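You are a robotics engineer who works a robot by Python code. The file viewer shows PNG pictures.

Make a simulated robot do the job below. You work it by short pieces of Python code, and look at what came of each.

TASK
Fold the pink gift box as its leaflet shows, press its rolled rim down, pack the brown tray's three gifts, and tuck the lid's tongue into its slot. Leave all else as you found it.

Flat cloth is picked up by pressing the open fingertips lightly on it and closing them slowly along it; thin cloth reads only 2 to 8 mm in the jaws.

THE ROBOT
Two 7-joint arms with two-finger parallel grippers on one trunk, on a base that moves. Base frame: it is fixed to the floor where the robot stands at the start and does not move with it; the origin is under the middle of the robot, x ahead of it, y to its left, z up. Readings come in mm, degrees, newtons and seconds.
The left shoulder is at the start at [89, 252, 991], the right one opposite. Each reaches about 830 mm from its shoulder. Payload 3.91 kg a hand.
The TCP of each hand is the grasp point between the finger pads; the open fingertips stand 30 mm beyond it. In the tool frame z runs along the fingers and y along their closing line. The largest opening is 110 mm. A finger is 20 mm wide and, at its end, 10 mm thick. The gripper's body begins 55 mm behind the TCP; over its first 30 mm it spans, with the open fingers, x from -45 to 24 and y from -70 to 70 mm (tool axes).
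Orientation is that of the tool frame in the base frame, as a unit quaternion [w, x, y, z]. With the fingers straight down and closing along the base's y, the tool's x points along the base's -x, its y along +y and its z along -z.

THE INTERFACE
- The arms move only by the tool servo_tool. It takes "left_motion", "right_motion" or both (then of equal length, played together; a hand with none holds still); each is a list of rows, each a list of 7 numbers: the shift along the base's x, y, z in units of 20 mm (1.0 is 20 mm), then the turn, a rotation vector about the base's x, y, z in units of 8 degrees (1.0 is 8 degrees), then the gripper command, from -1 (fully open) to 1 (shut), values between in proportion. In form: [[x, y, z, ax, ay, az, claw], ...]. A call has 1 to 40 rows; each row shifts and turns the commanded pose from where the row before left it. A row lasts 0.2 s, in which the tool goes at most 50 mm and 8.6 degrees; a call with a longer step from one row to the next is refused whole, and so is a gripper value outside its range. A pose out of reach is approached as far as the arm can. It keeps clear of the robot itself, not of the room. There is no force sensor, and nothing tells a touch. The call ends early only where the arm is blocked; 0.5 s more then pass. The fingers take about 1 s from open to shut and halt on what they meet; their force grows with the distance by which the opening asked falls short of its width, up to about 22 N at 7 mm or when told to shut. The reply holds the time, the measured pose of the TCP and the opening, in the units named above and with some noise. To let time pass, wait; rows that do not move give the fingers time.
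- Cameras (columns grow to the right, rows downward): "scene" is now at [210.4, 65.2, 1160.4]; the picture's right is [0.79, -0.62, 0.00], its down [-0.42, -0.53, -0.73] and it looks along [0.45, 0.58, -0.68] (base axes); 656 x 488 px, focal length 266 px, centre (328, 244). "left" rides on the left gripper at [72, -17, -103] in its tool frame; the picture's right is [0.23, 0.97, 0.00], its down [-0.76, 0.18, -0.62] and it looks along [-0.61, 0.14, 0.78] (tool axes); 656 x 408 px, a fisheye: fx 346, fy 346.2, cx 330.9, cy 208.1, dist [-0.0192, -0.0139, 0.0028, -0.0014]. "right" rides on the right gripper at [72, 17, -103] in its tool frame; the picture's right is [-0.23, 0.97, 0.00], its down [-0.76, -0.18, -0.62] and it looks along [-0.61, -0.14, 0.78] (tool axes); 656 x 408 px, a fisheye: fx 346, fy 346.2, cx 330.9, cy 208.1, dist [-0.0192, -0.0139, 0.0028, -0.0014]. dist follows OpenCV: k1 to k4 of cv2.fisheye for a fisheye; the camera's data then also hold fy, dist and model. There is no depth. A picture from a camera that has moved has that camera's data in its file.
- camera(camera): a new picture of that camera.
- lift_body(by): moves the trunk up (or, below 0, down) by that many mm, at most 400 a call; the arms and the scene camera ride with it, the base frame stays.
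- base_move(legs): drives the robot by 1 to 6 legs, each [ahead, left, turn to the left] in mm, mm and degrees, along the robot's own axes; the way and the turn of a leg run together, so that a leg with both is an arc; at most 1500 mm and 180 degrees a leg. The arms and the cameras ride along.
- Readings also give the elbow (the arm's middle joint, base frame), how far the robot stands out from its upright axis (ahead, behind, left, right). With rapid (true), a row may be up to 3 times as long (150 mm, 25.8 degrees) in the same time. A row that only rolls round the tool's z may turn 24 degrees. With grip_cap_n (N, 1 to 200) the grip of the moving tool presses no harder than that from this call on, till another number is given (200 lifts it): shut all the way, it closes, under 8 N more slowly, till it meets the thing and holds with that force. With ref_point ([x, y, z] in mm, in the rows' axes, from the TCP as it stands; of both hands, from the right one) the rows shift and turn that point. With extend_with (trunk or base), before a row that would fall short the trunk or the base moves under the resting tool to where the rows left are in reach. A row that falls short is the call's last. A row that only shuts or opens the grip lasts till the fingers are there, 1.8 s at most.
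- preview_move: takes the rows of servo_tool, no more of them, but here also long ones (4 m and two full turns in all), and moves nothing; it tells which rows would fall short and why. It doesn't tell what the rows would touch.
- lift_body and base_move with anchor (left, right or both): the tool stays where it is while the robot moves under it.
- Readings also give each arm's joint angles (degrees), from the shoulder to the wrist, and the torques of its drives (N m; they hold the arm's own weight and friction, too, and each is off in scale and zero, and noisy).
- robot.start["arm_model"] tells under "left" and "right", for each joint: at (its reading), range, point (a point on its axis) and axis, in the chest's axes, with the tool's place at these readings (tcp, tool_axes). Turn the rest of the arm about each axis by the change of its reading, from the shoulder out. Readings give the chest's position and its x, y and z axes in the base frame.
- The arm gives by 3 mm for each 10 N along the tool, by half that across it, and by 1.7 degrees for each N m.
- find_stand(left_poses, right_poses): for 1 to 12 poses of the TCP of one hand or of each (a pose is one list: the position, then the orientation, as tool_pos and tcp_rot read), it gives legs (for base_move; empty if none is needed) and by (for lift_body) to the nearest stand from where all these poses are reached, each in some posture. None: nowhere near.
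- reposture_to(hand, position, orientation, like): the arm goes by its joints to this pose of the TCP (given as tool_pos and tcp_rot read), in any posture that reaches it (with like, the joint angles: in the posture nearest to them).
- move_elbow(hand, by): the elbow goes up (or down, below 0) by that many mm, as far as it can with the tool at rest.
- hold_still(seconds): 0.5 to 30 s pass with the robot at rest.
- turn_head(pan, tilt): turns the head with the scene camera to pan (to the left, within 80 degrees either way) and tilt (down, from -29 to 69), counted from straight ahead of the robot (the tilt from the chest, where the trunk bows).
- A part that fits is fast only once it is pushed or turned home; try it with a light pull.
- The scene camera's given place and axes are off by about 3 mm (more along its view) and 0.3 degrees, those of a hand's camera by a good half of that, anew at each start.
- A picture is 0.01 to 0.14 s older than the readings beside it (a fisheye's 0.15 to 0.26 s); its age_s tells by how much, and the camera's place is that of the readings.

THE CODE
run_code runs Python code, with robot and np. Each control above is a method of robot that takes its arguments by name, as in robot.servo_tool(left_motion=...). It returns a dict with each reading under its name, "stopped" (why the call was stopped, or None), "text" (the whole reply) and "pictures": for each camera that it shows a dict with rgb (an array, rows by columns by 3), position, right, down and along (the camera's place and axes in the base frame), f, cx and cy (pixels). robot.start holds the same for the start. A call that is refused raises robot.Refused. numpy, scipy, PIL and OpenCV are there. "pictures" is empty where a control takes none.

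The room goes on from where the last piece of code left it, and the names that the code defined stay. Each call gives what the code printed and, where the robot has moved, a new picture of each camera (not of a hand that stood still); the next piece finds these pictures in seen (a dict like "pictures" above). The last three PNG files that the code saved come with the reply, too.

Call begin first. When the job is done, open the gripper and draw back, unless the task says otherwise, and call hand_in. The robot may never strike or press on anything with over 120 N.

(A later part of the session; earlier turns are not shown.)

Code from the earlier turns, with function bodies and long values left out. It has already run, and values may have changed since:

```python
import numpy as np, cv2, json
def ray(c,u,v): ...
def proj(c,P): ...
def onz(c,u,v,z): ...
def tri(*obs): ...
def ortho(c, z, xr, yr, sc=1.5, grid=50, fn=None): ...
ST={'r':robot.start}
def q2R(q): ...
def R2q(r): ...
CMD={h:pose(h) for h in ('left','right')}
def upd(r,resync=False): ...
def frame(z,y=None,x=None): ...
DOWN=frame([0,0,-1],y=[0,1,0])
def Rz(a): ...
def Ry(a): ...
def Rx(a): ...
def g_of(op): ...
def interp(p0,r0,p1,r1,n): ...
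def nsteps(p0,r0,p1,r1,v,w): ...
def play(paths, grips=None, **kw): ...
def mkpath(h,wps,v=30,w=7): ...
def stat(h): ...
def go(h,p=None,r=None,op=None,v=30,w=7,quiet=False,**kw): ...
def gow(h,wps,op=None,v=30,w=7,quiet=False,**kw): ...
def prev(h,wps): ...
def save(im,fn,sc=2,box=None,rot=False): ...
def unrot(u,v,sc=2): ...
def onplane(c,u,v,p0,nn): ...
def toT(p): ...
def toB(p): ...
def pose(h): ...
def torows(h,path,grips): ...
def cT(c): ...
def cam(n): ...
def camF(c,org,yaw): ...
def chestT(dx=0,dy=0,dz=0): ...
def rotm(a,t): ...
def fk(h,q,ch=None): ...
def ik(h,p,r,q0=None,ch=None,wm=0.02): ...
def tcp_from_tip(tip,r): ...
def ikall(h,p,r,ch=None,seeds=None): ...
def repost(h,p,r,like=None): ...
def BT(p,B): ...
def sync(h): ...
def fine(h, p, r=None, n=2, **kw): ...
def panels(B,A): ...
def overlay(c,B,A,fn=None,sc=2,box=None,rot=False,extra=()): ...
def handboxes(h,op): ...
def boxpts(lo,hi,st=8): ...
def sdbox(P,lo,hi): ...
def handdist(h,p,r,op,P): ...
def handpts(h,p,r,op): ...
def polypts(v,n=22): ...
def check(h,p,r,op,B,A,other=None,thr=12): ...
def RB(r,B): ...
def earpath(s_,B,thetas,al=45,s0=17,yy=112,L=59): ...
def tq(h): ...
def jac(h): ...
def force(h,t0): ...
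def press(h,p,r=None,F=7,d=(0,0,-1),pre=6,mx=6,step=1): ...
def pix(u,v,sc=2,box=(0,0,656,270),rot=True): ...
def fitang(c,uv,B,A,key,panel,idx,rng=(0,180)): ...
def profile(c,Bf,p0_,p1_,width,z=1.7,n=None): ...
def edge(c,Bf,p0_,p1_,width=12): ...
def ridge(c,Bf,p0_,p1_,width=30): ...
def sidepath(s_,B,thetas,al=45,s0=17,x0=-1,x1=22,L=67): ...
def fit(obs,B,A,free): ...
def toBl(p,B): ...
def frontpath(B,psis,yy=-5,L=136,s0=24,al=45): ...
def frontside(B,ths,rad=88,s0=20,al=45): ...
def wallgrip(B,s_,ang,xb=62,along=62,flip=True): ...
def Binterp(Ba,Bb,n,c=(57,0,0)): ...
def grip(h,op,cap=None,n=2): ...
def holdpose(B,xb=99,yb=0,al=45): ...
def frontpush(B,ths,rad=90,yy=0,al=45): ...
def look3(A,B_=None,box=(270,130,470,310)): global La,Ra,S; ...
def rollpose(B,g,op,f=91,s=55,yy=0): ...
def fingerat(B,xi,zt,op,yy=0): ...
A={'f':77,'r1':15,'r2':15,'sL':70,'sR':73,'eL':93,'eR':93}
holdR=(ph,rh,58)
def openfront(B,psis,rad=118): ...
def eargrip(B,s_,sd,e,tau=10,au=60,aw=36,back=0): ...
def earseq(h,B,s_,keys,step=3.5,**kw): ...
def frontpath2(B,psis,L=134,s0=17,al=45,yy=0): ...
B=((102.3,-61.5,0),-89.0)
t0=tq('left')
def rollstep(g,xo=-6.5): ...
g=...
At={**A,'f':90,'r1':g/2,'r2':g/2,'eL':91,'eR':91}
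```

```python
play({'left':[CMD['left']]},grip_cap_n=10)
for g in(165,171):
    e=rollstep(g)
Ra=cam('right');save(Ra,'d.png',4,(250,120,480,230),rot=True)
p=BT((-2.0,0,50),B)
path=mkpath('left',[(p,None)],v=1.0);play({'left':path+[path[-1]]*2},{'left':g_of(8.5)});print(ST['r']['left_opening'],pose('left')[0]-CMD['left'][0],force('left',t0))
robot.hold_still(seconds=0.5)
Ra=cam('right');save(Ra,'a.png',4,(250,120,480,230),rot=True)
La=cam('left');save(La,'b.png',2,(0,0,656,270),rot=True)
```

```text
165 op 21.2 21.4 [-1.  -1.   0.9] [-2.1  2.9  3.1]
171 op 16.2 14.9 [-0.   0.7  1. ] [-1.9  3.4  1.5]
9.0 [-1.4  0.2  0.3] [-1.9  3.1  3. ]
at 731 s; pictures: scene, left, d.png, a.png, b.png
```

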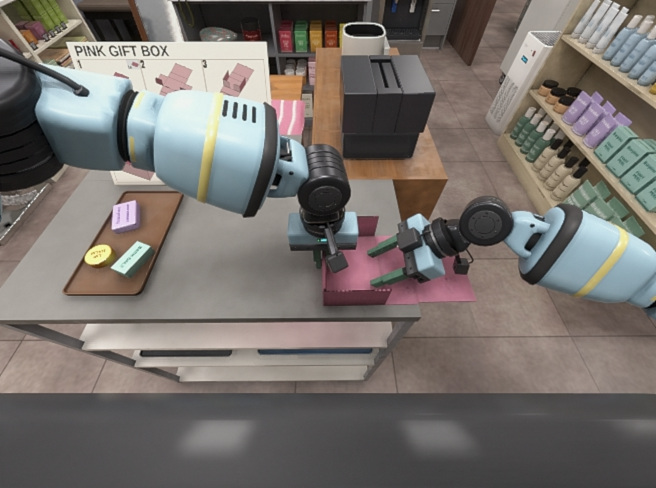

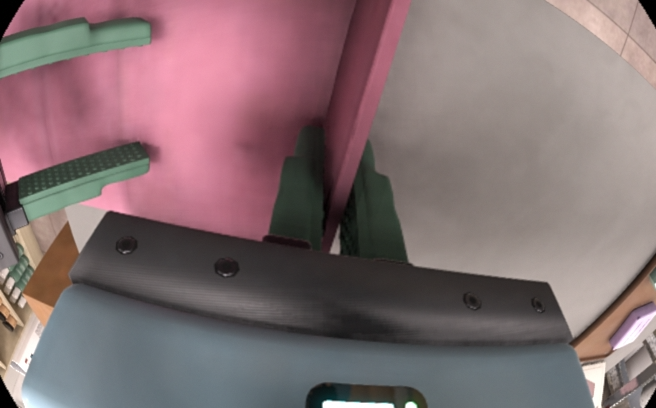

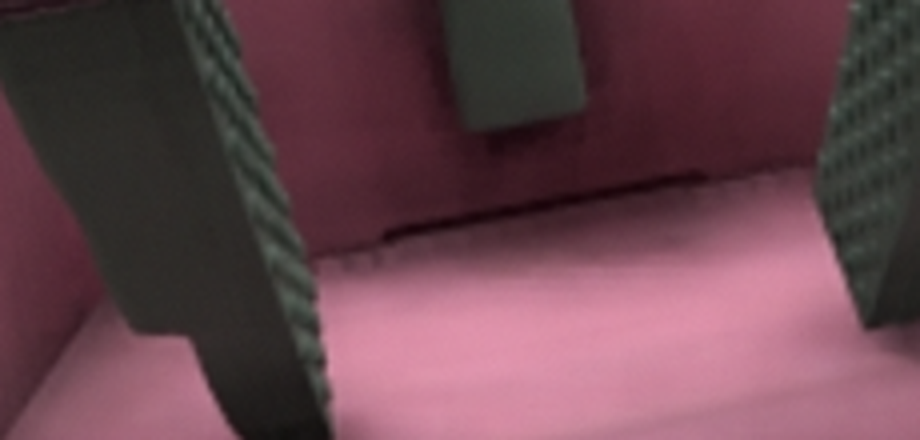

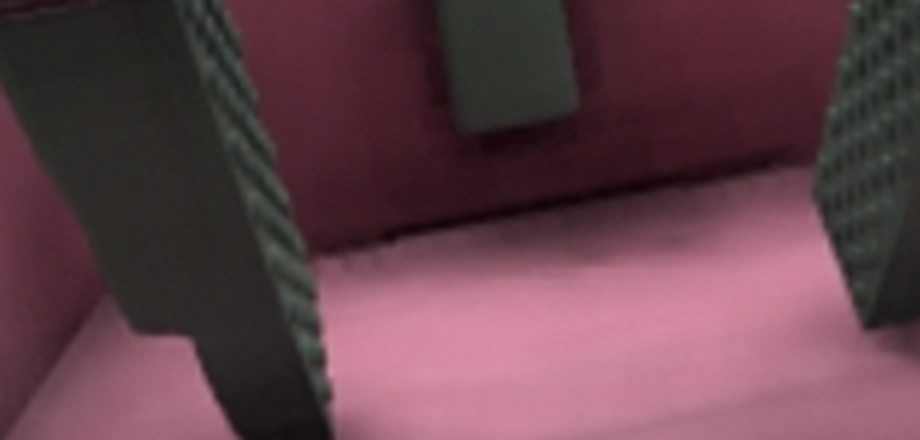

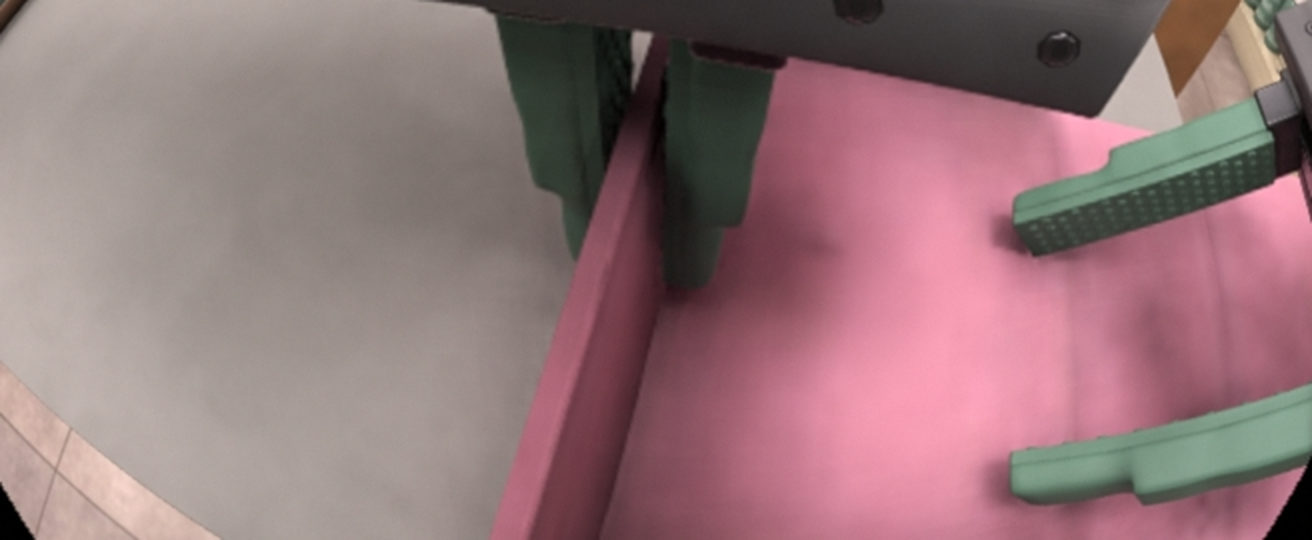

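```python
grip('left',0,10);robot.hold_still(seconds=2);print(ST['r']['left_opening']);stat('left');print(force('left',t0))
Ra=cam('right');save(Ra,'a.png',4,(250,120,480,230),rot=True)
La=cam('left');save(La,'b.png',2,(0,0,656,270),rot=True)
```

```text
left opening 5.9
5.9
left p [100.8 -59.2  50.4] err [-1.5  0.3  0.4] rerr [-0.1  0.1  0.1] open 5.9 j [ 129.2    9.2 -117.2   95.7   99.4  -64.    83. ]
[-0.2  3.4  3.4]
at 733 s; pictures: scene, left, a.png, b.png
```

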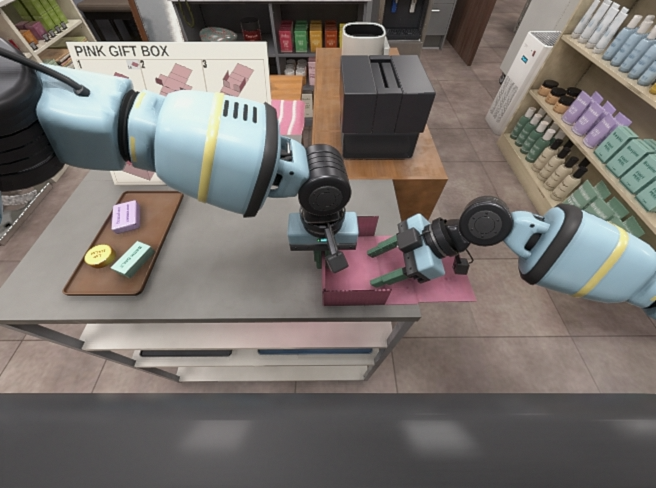

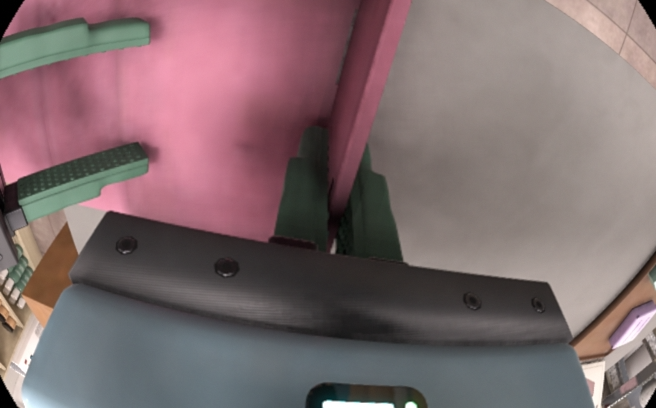

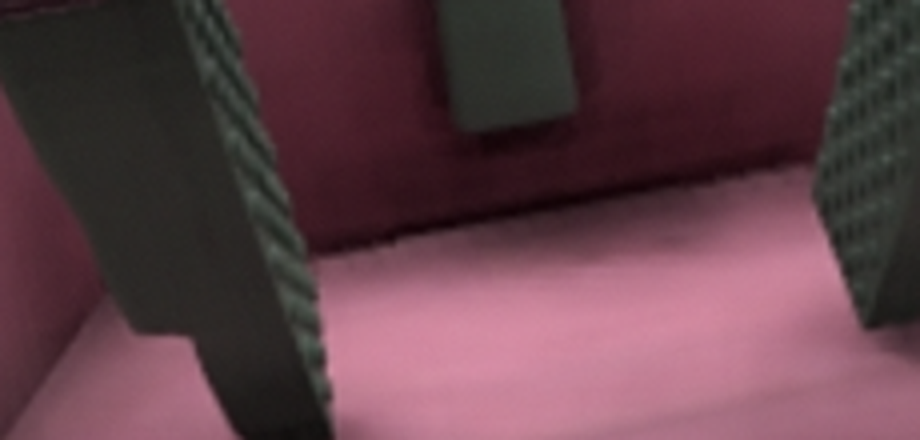

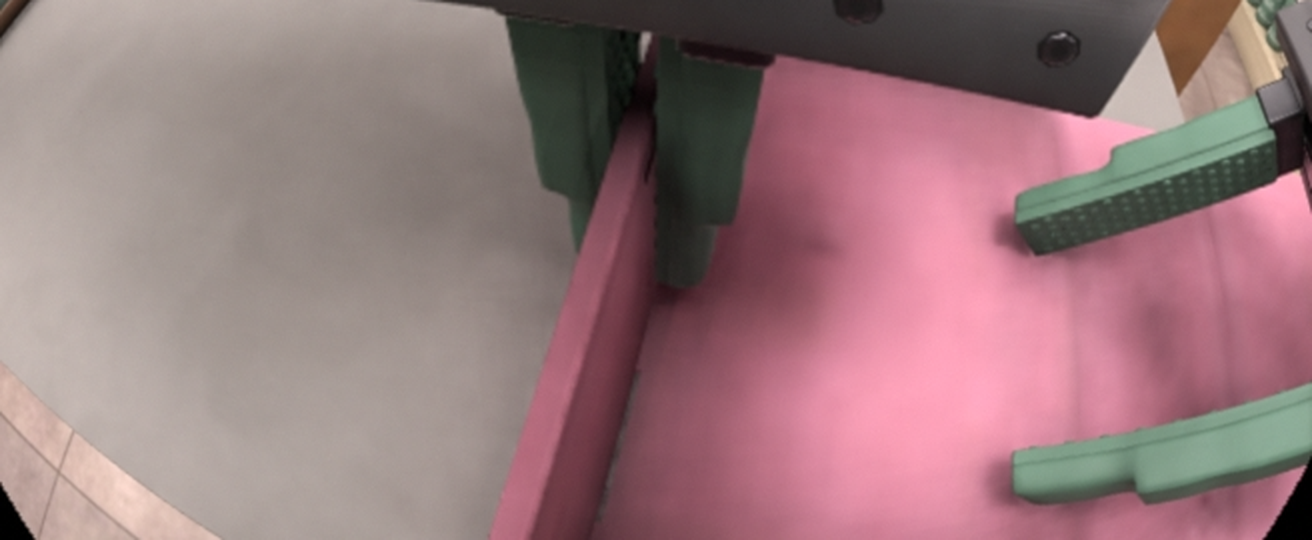

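```python
t1=tq('left')
go('left',CMD['left'][0]+[0,0,-2.5],v=0.8);print(force('left',t1))
robot.hold_still(seconds=20)
Ra=cam('right');save(Ra,'a.png',4,(250,120,480,230),rot=True)
grip('left',18);robot.hold_still(seconds=2)
Ra=cam('right');save(Ra,'b.png',4,(250,120,480,230),rot=True)
La=cam('left');save(La,'c.png',2,(0,0,656,270),rot=True)
```

```text
left p [100.9 -59.   50.2] err [-1.4  0.5  2.7] rerr [0.  0.1 0.1] open 5.9 j [ 129.1    9.1 -117.2   95.5   99.4  -64.1   82.9]
[ 0.7  0.2 -8.1]
left opening 18.1
at 757 s; pictures: scene, left, a.png, b.png, c.png
```

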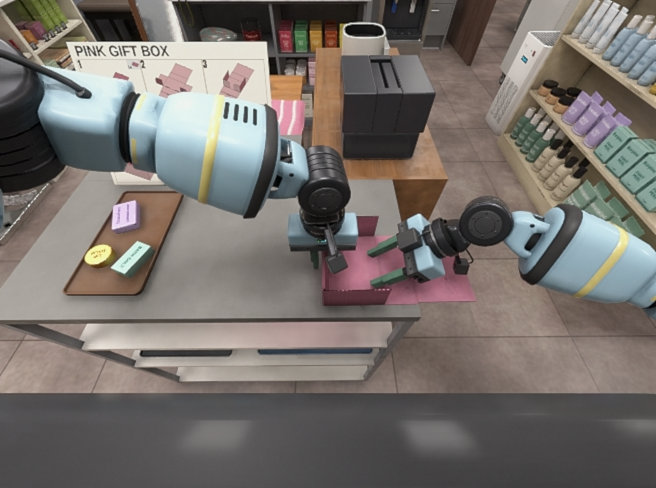

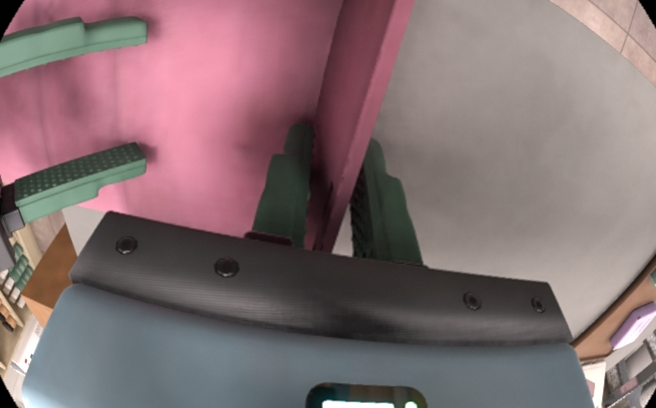

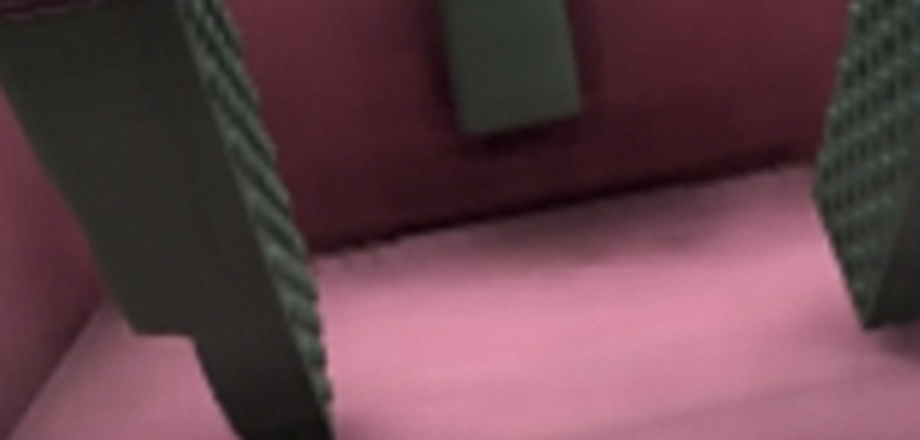

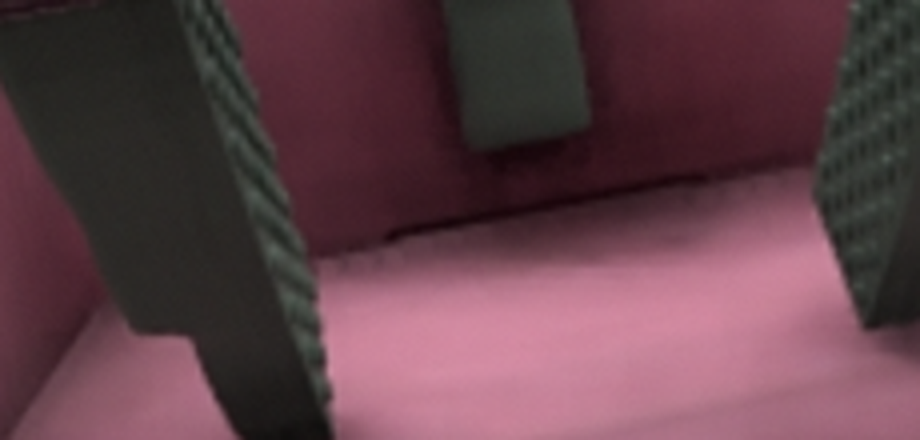

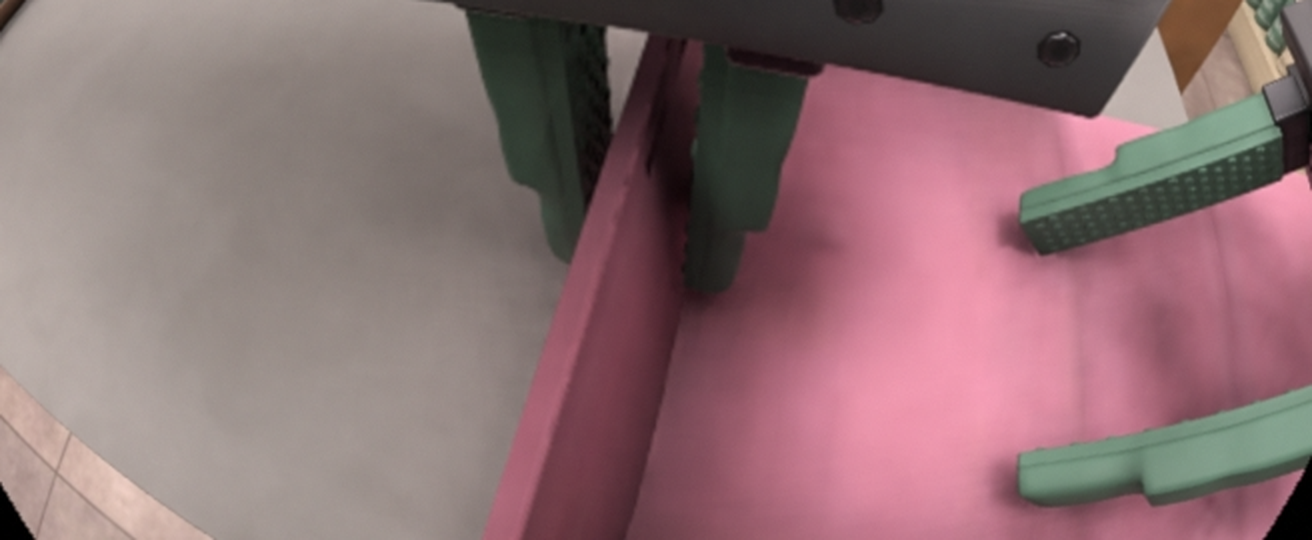

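```python
A.update({'f':90,'r1':88,'r2':92,'eL':90,'eR':90,'sL':90,'sR':90})
def lpinch(B,yc=-38,zt=22,tilt=18,xc=-2.3):
    r=Rx(tilt)*Rz(90)*DOWN;return BT(np.array([xc,yc,zt])-r.apply([0,0,30]),B),RB(r,B)
def rpress(B,yc=50,zt=69.5,pitch=14,tilt=10,xc=0.0):
    r=Rx(-tilt)*Ry(pitch)*Rz(180)*DOWN;return BT(np.array([xc,yc,zt])-r.apply([0,0,30]),B),RB(r,B)
pl,rl_=lpinch(B);pr,rr_=rpress(B)
print(rl_.apply([0,0,1])*100,rr_.apply([0,0,1])*100)
print(check('left',pl,rl_,7,B,A,holdR));print(check('right',pr,rr_,0,B,A,(pl,rl_,7)))
prev('left',[(pl,rl_)]);
```

```text
[ 30.9   0.5 -95.1] [-17.3  23.9 -95.6]
['earR~tip- 2.7', 'front~fin+ 2.3', 'rim~fin- -0.3', 'inner~tip- -0.3', 'OTHER body 54']
['earL~tip- 0.9', 'front~tip- 0.3', 'rim~tip- -0.7', 'inner~tip- -0.7', 'OTHER house 28']
every row is in reach
at 757 s; pictures: scene
```

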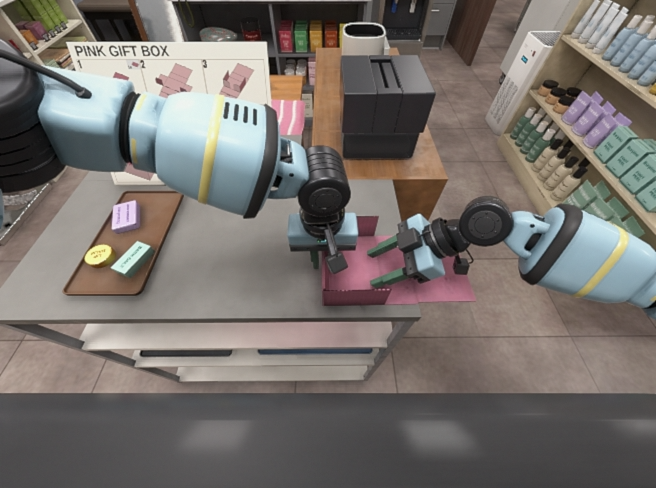

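```python
print(B,A)
stat('left');stat('right')
look3(A)
```

```text
((102.3, -61.5, 0), -89.0) {'f': 90, 'r1': 88, 'r2': 92, 'sL': 90, 'sR': 90, 'eL': 90, 'eR': 90}
left p [103.1 -57.8  47.4] err [ 0.8  1.7 -0.1] rerr [ 0.1 -0.1  0.1] open 18.1 j [ 129.     9.1 -117.4   95.6   99.   -63.9   83.1]
right p [  99.1 -176.6   30.2] err [0.6 1.  8.2] rerr [ 0.6 -0.1  0. ] open 57.9 j [ 83.9  49.3 -73.8 108.   96.9 -50.7 -46. ]
at 758 s; pictures: scene, a.png, b.png, c.png
```

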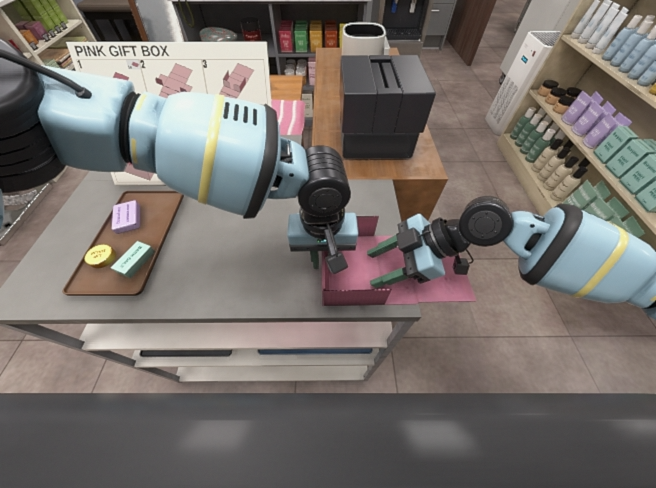

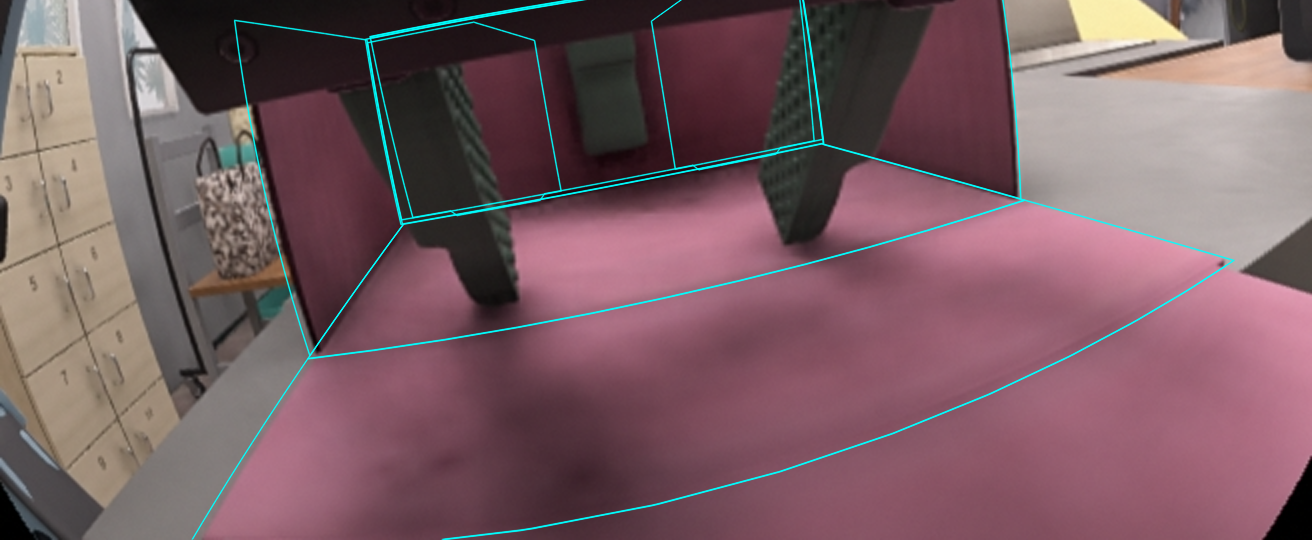

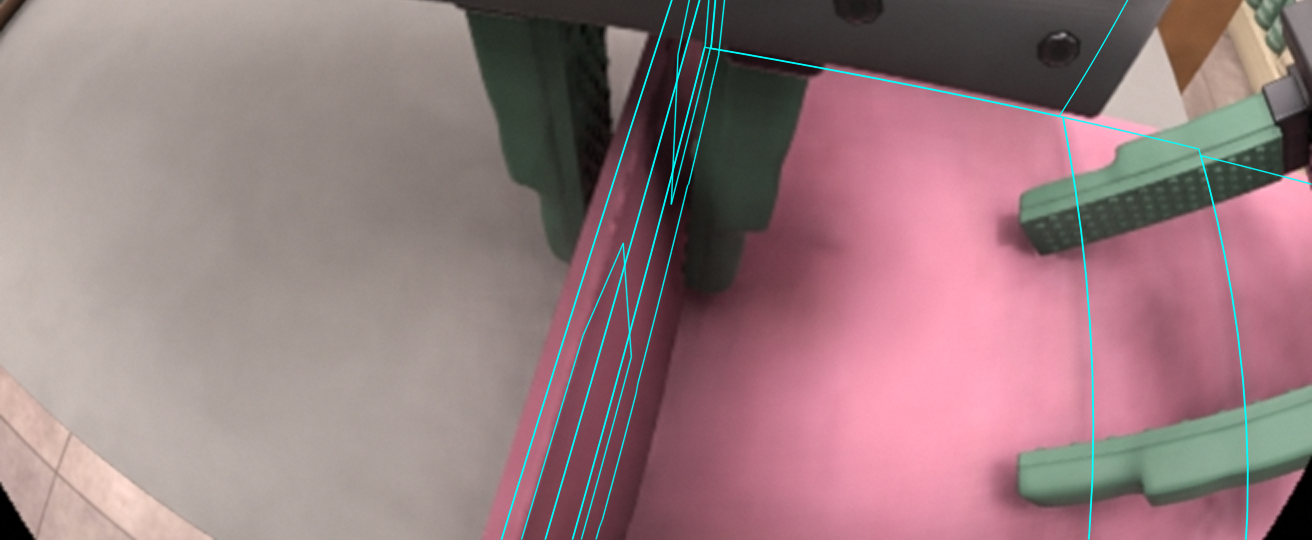

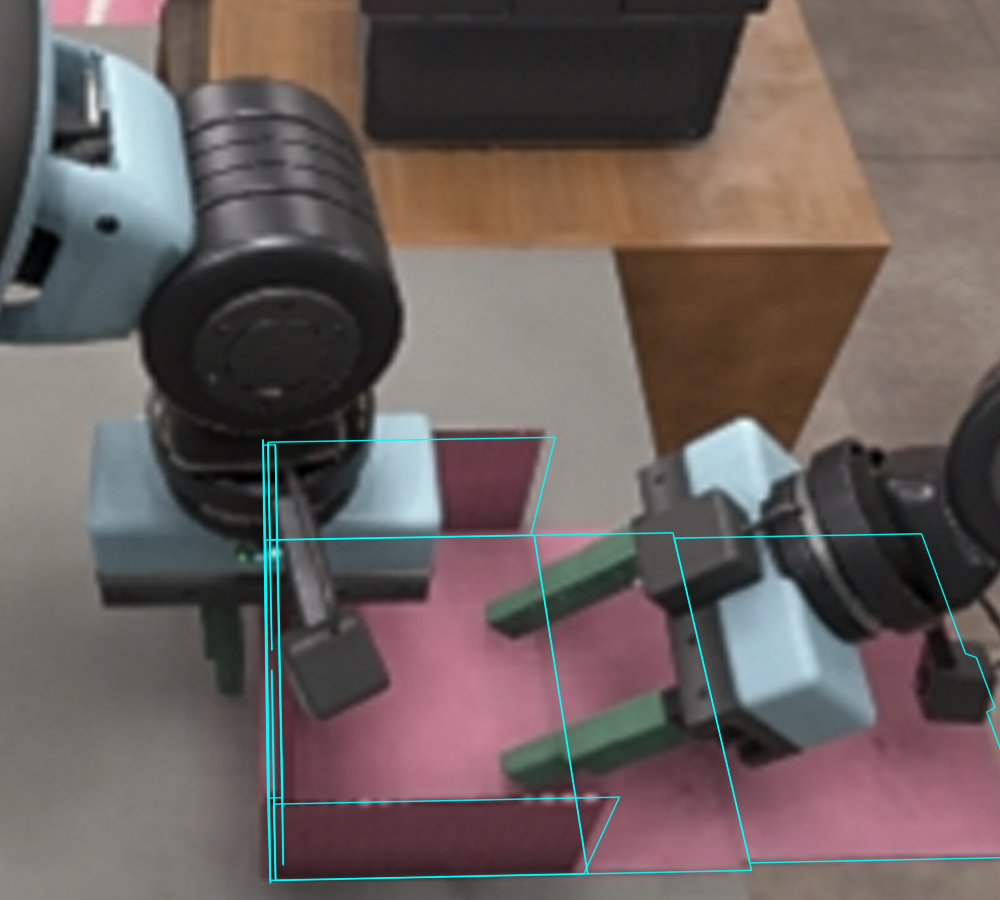

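```python
pl,rl_=lpinch(B); print(pl, toBl(pl,B))
print(check('left',pl,rl_,18,B,A,other=(CMD['right'][0],CMD['right'][1],58),thr=10))
go('left',pl,rl_,v=6,w=3)
grip('left',0,cap=3,n=3); robot.hold_still(seconds=1.0); 
upd(robot.hold_still(seconds=0.5)); stat('left')
look3(A)
```

```text
[ 55.  -60.   50.5] [ -2.3 -47.3  50.5]
['earR~tip- 8.2', 'front~fin+ 7.8', 'rim~fin- 5.2', 'inner~tip- 5.2', 'OTHER body 55']
left p [ 53.5 -60.7  51.3] err [-1.5 -0.6  0.8] rerr [-0.4 -0.4  0.1] open 18.1 j [ 137.7    5.1 -123.3  116.2   74.8  -60.1  116.2]
left opening 6.3
left p [ 53.4 -60.3  51.1] err [-1.6 -0.3  0.6] rerr [-0.2 -0.2  0.2] open 6.2 j [ 137.6    5.1 -123.2  116.1   75.2  -60.3  115.9]
at 764 s; pictures: scene, left, a.png, b.png, c.png
```

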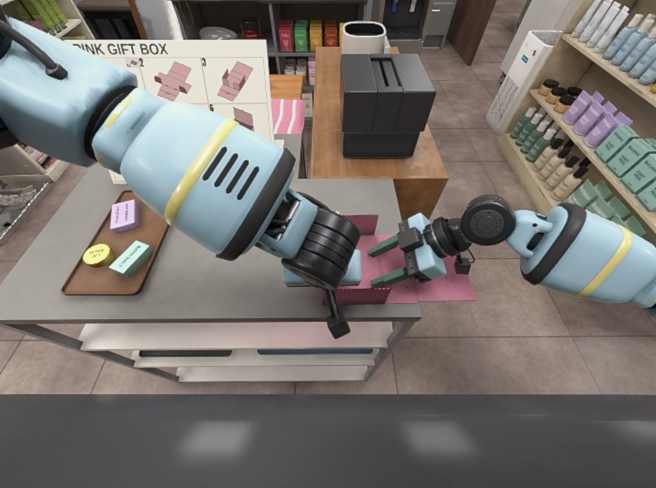

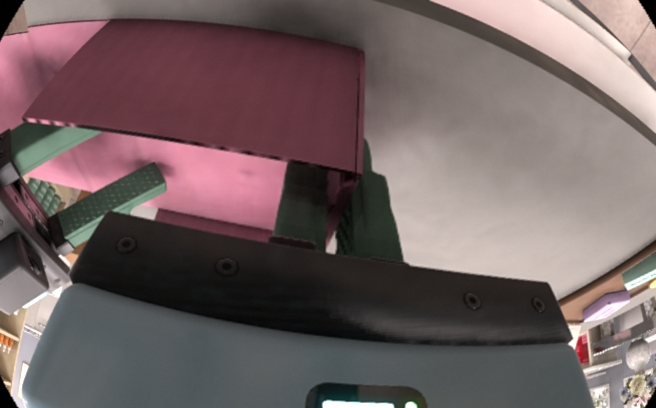

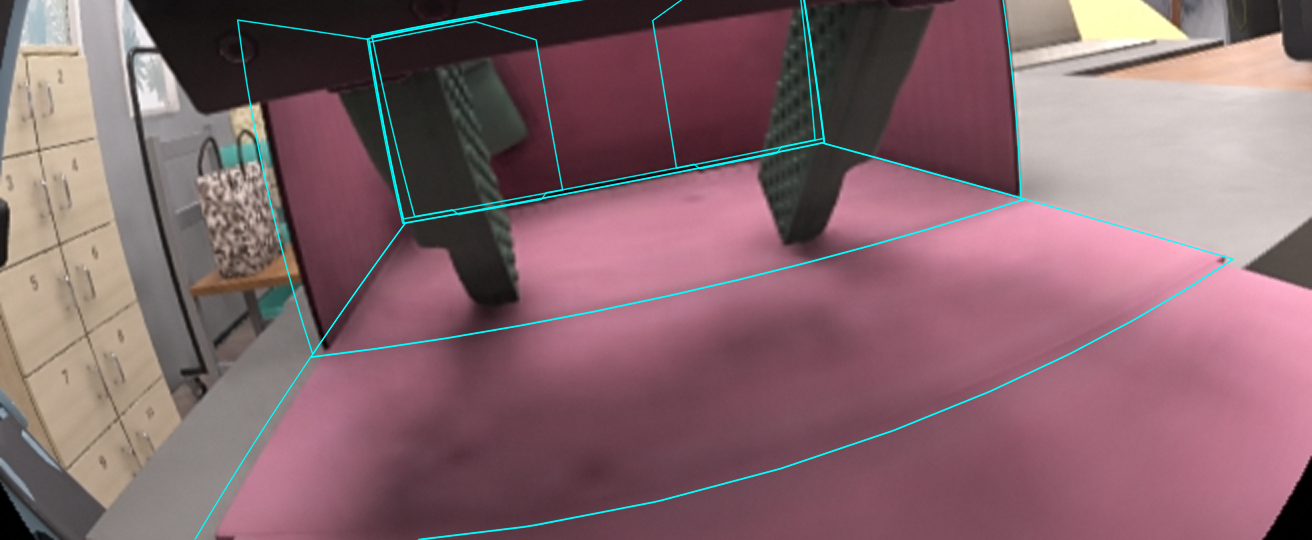

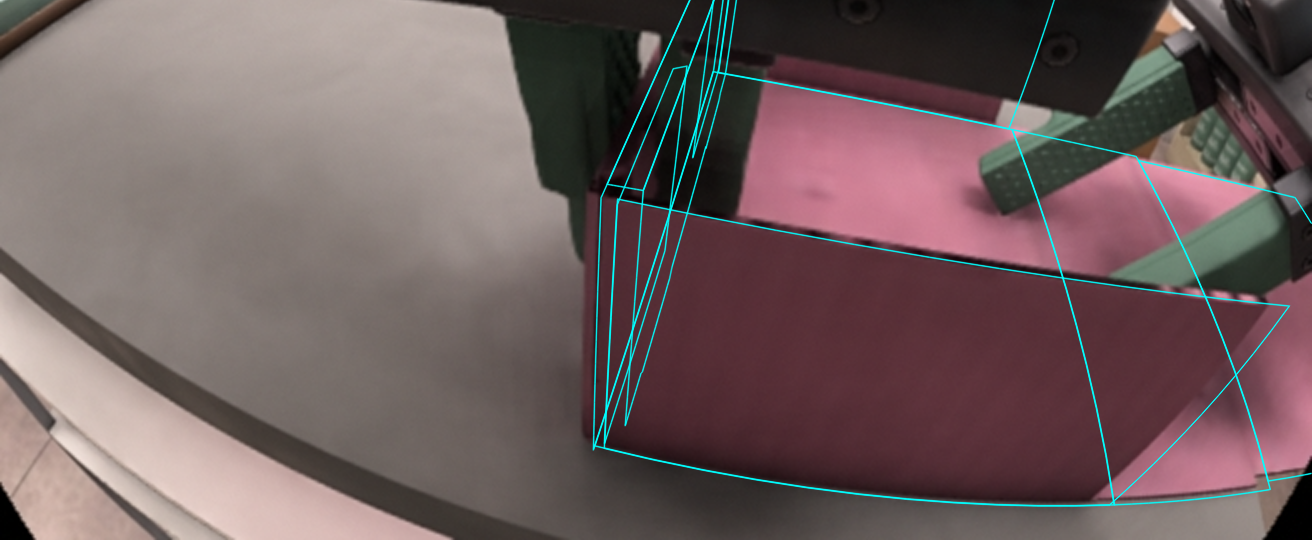

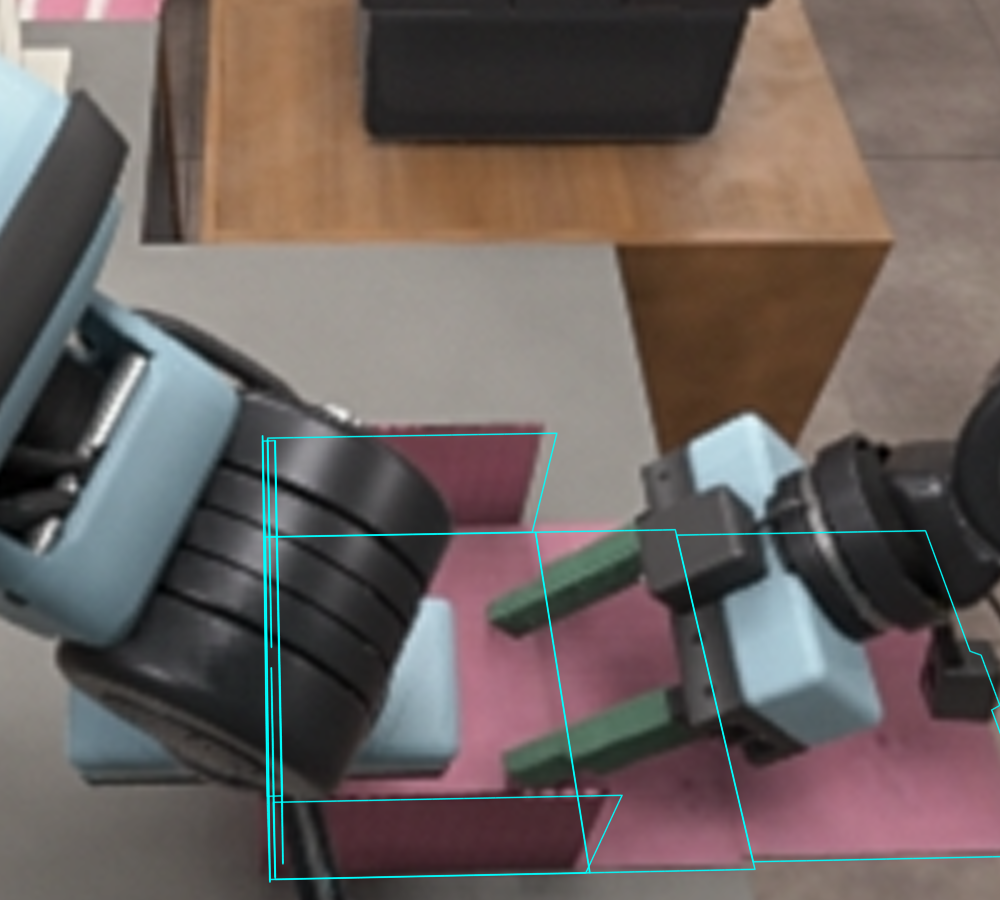

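```python
p0,r0=CMD['right']
go('right',p0+[0,0,22],v=8)
pr,rr_=rpress(B); print(pr)
wps=[(p0+[0,0,70],r0),(pr+[0,-40,35],rr_),(pr+[0,0,14],rr_)]
for p,r in mkpath('right',wps,20,7):
    print(p,check('right',p,r,58 if p[2]<p0[2]+69 else 0,B,A,other=(CMD['left'][0],CMD['left'][1],6),thr=10))
prev('right',wps+[(pr-[0,0,6],rr_)])
```

```text
right p [  97.2 -178.2   45.3] err [-1.3 -0.6  1.3] rerr [-0.1  0.   0. ] open 57.9 j [ 85.7  49.9 -72.8 110.3  96.4 -52.7 -42.9]
[157.5 -67.8  98.2]
[  98.5 -177.6   60. ] ['OTHER body 54']
[  98.5 -177.6   76. ] ['OTHER body 45']
[  98.5 -177.6   92. ] ['OTHER body 42']
[ 108.3 -166.    98.8] ['OTHER body 31']
[ 118.2 -154.4  105.7] ['OTHER body 25']
[ 128.  -142.7  112.6] ['OTHER house 11']
[ 137.8 -131.1  119.4] ['OTHER house 17']
[ 147.6 -119.4  126.3] ['OTHER wrist 28']
[ 157.5 -107.8  133.2] ['OTHER wrist 39']
[157.5 -94.5 126.2] ['OTHER house 37']
[157.5 -81.1 119.2] ['OTHER house 34']
[157.5 -67.8 112.2] ['OTHER house 32']
every row is in reach
at 765 s; pictures: scene, right
```

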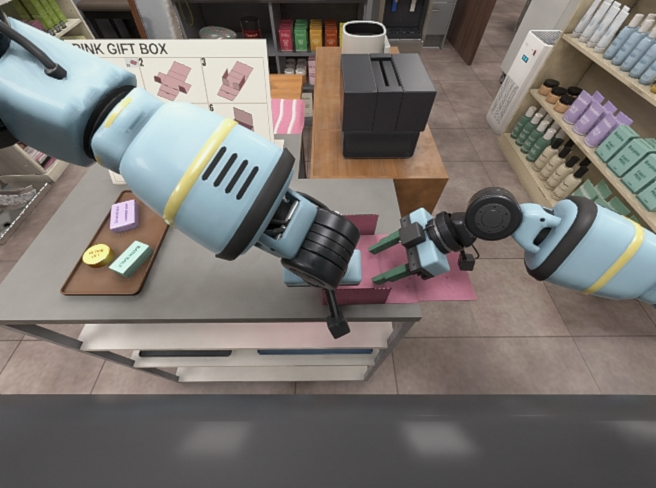

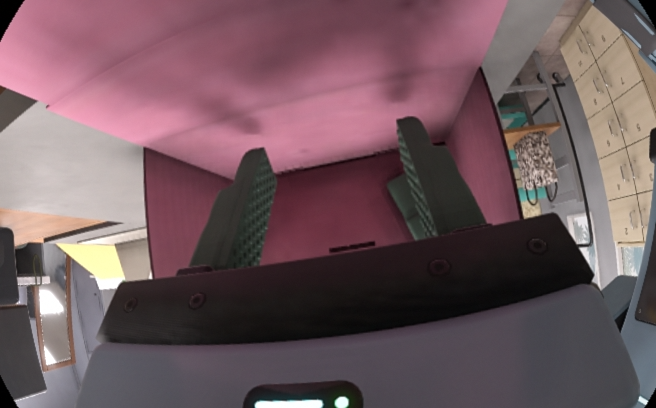

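```python
wps=[(p0+[0,0,70],r0),(np.array([165,-175,125.]),rr_),(pr+[8,-40,35],rr_),(pr+[0,0,14],rr_)]
for p,r in mkpath('right',wps,20,7):
    print(p,check('right',p,r,58 if p[2]<p0[2]+69 else 0,B,A,other=(CMD['left'][0],CMD['left'][1],6),thr=10))
go('right',wps[0][0],wps[0][1],v=15)
grip('right',0)
Rb=cam('right'); save(Rb,'d.png',3,(150,60,550,290),rot=True)
gow('right',wps[1:],v=15,w=5)
look3(A)
```

```text
[  98.5 -177.6   60. ] ['OTHER body 54']
[  98.5 -177.6   76. ] ['OTHER body 45']
[  98.5 -177.6   92. ] ['OTHER body 42']
[ 111.8 -177.1   98.6] ['OTHER body 42']
[ 125.1 -176.6  105.2] ['OTHER body 45']
[ 138.4 -176.1  111.8] ['OTHER house 43']
[ 151.7 -175.5  118.4] ['OTHER house 46']
[ 165. -175.  125.] ['OTHER house 55']
[ 165.1 -158.2  127. ] ['OTHER house 51']
[ 165.2 -141.4  129.1] ['OTHER wrist 49']
[ 165.4 -124.6  131.1] ['OTHER wrist 48']
[ 165.5 -107.8  133.2] ['OTHER wrist 47']
[162.8 -94.5 126.2] ['OTHER house 42']
[160.1 -81.1 119.2] ['OTHER house 36']
[157.5 -67.8 112.2] ['OTHER house 32']
right p [  98.  -178.8   92.6] err [-0.5 -1.1  0.6] rerr [-0.2 -0.1  0. ] open 57.9 j [ 88.5  50.4 -70.4 112.1  98.5 -56.3 -39.7]
right opening 0.0
right p [156.4 -67.9 113.2] err [-1.  -0.1  1. ] rerr [0.1 0.3 0.1] open 0.0 j [108.7  14.8 -81.6  79.9  95.5 -86.4 -26.1]
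at 771 s; pictures: scene, right, a.png, b.png, c.png
```

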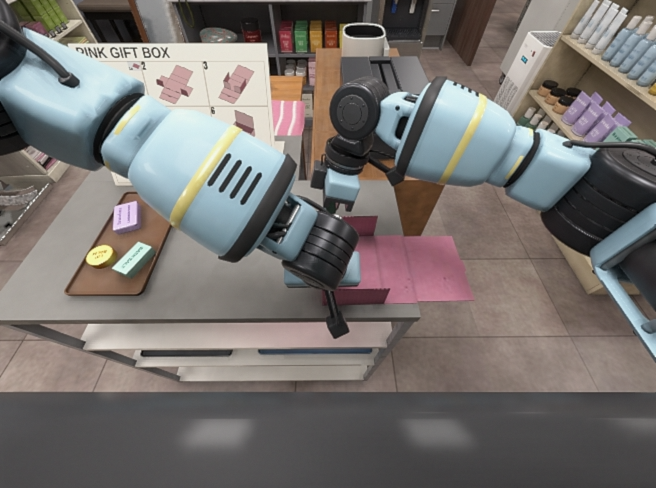

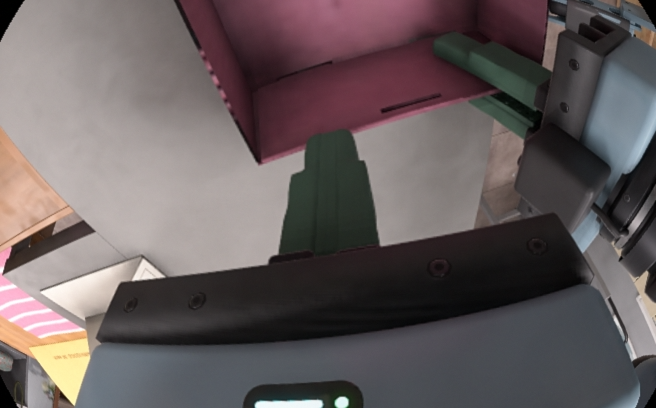

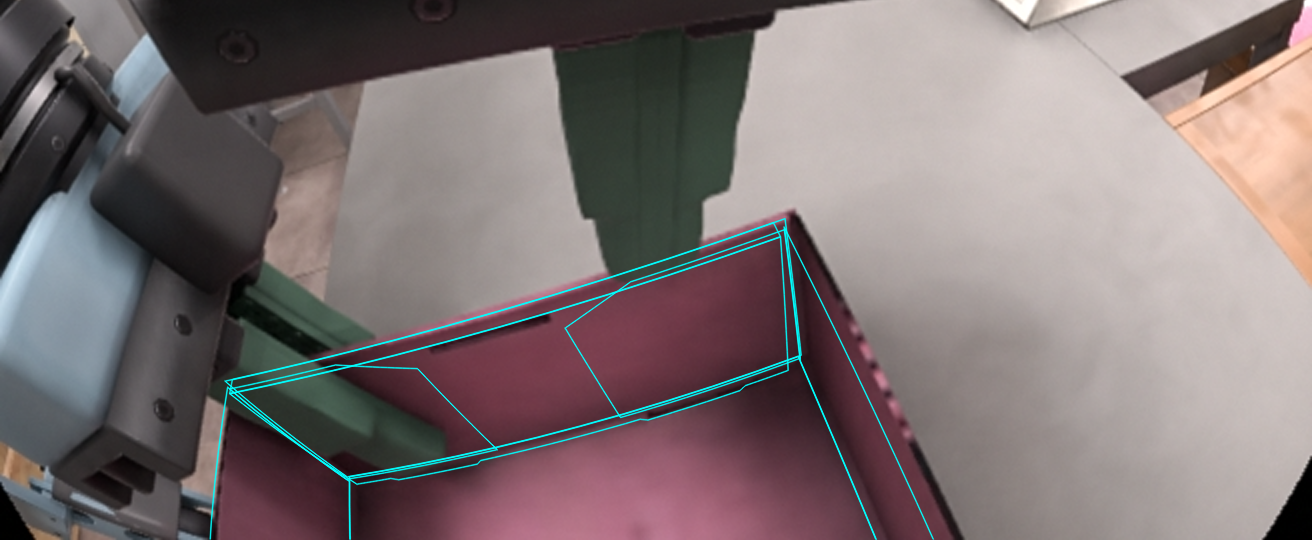

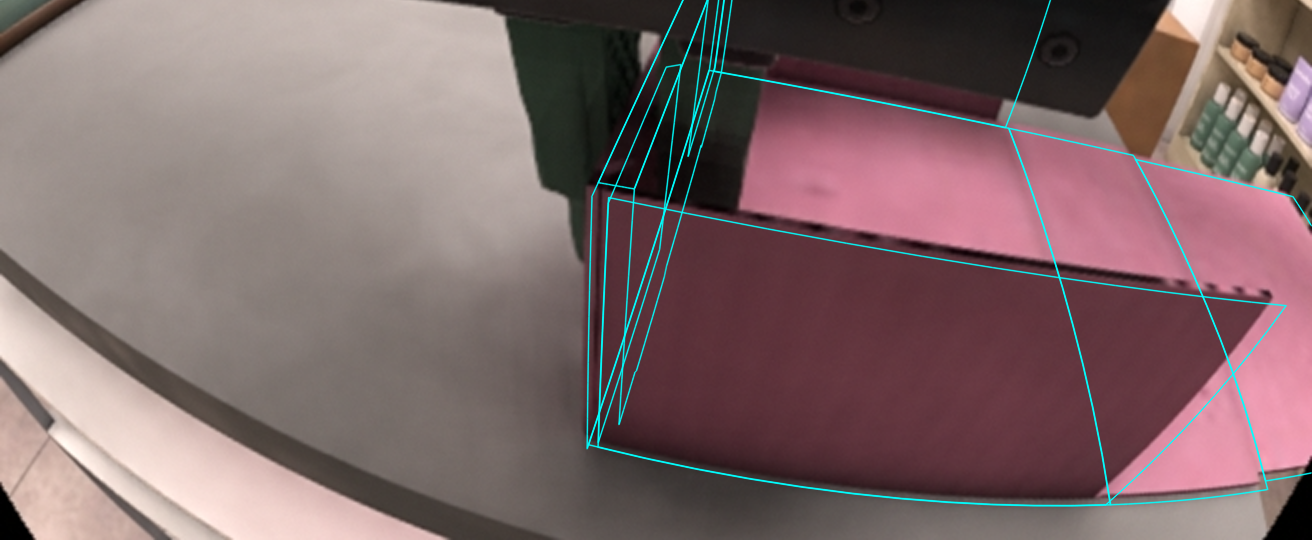

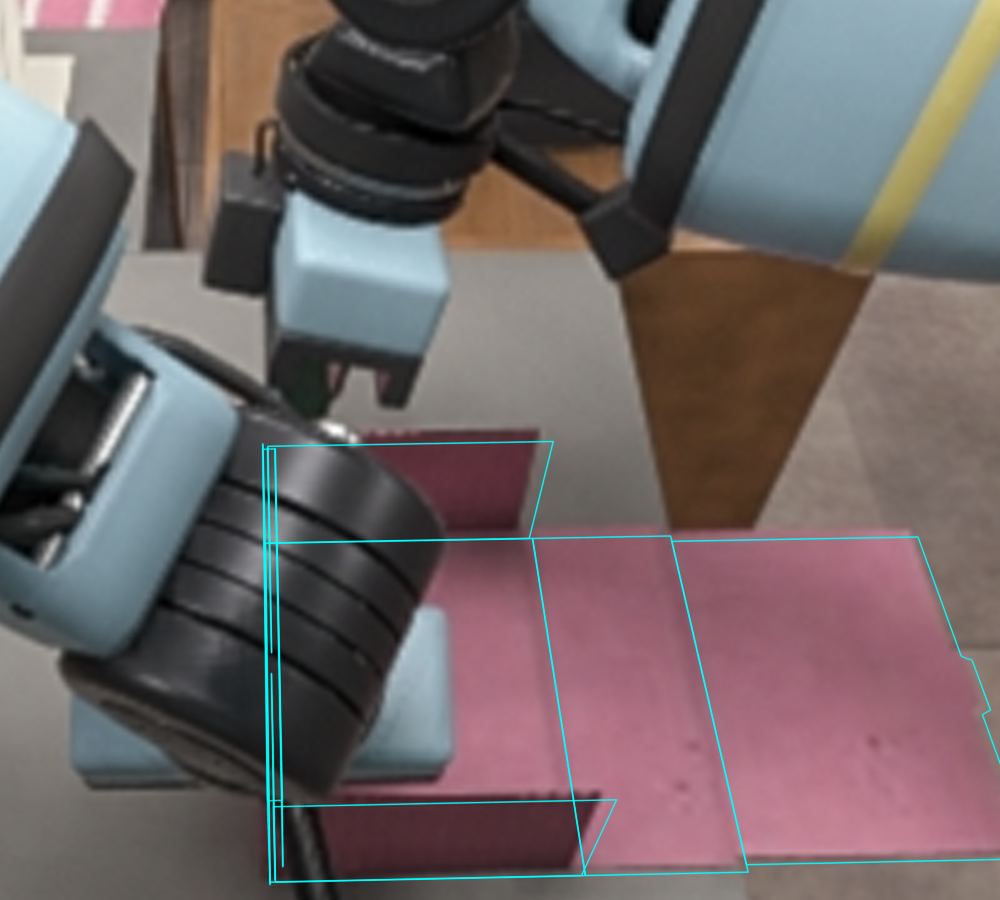

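```python
save(Ra,'d.png',4,(230,20,560,190),rot=True)
go('right',pr+[0,0,7],v=3,quiet=True); t0=tq('right')
for dz in np.arange(5,-9,-1.5):
    go('right',pr+[0,0,dz],quiet=True); f=force('right',t0); print(dz,f,pose('right')[0],pose('left')[0],ST['r']['left_opening'])
    if -f[2]>16: break
upd(robot.hold_still(seconds=2))
print(force('right',t0))
Rb=cam('right'); save(Rb,'e.png',4,(230,20,560,190),rot=True)
```

```text
5.0 [ 0.5  1.1 -0.6] [157.2 -68.8 103.4] [ 56.  -60.2  51.4] 5.9
3.5 [-0.3 -0.2  0.2] [155.3 -68.7 102.6] [ 56.  -60.2  51.4] 5.9
2.0 [-0.1 -0.7 -1.3] [155.4 -68.6 102.3] [ 56.  -60.2  51.4] 5.9
0.5 [ 2.2  0.6 -5.9] [157.1 -67.5 100.5] [ 56.1 -60.2  51.6] 5.9
-1.0 [ 3.7  1.6 -6.9] [157.1 -67.4 100.4] [ 56.1 -60.1  51.4] 5.9
-2.5 [  3.5   1.3 -10.5] [157.1 -67.3 100.1] [ 56.1 -60.2  51.4] 6.0
-4.0 [  4.1   2.2 -13.1] [158.6 -66.8 100.4] [ 56.  -60.2  51.4] 6.4
-5.5 [  2.9  -0.4 -15.1] [158.5 -67.1 100. ] [ 56.  -60.2  51.3] 6.5
-7.0 [  3.   -0.2 -17.5] [156.6 -67.2 100.5] [ 55.9 -60.2  51.3] 6.3
[  2.7  -0.7 -15.3]
at 778 s; pictures: scene, right, d.png, e.png
```

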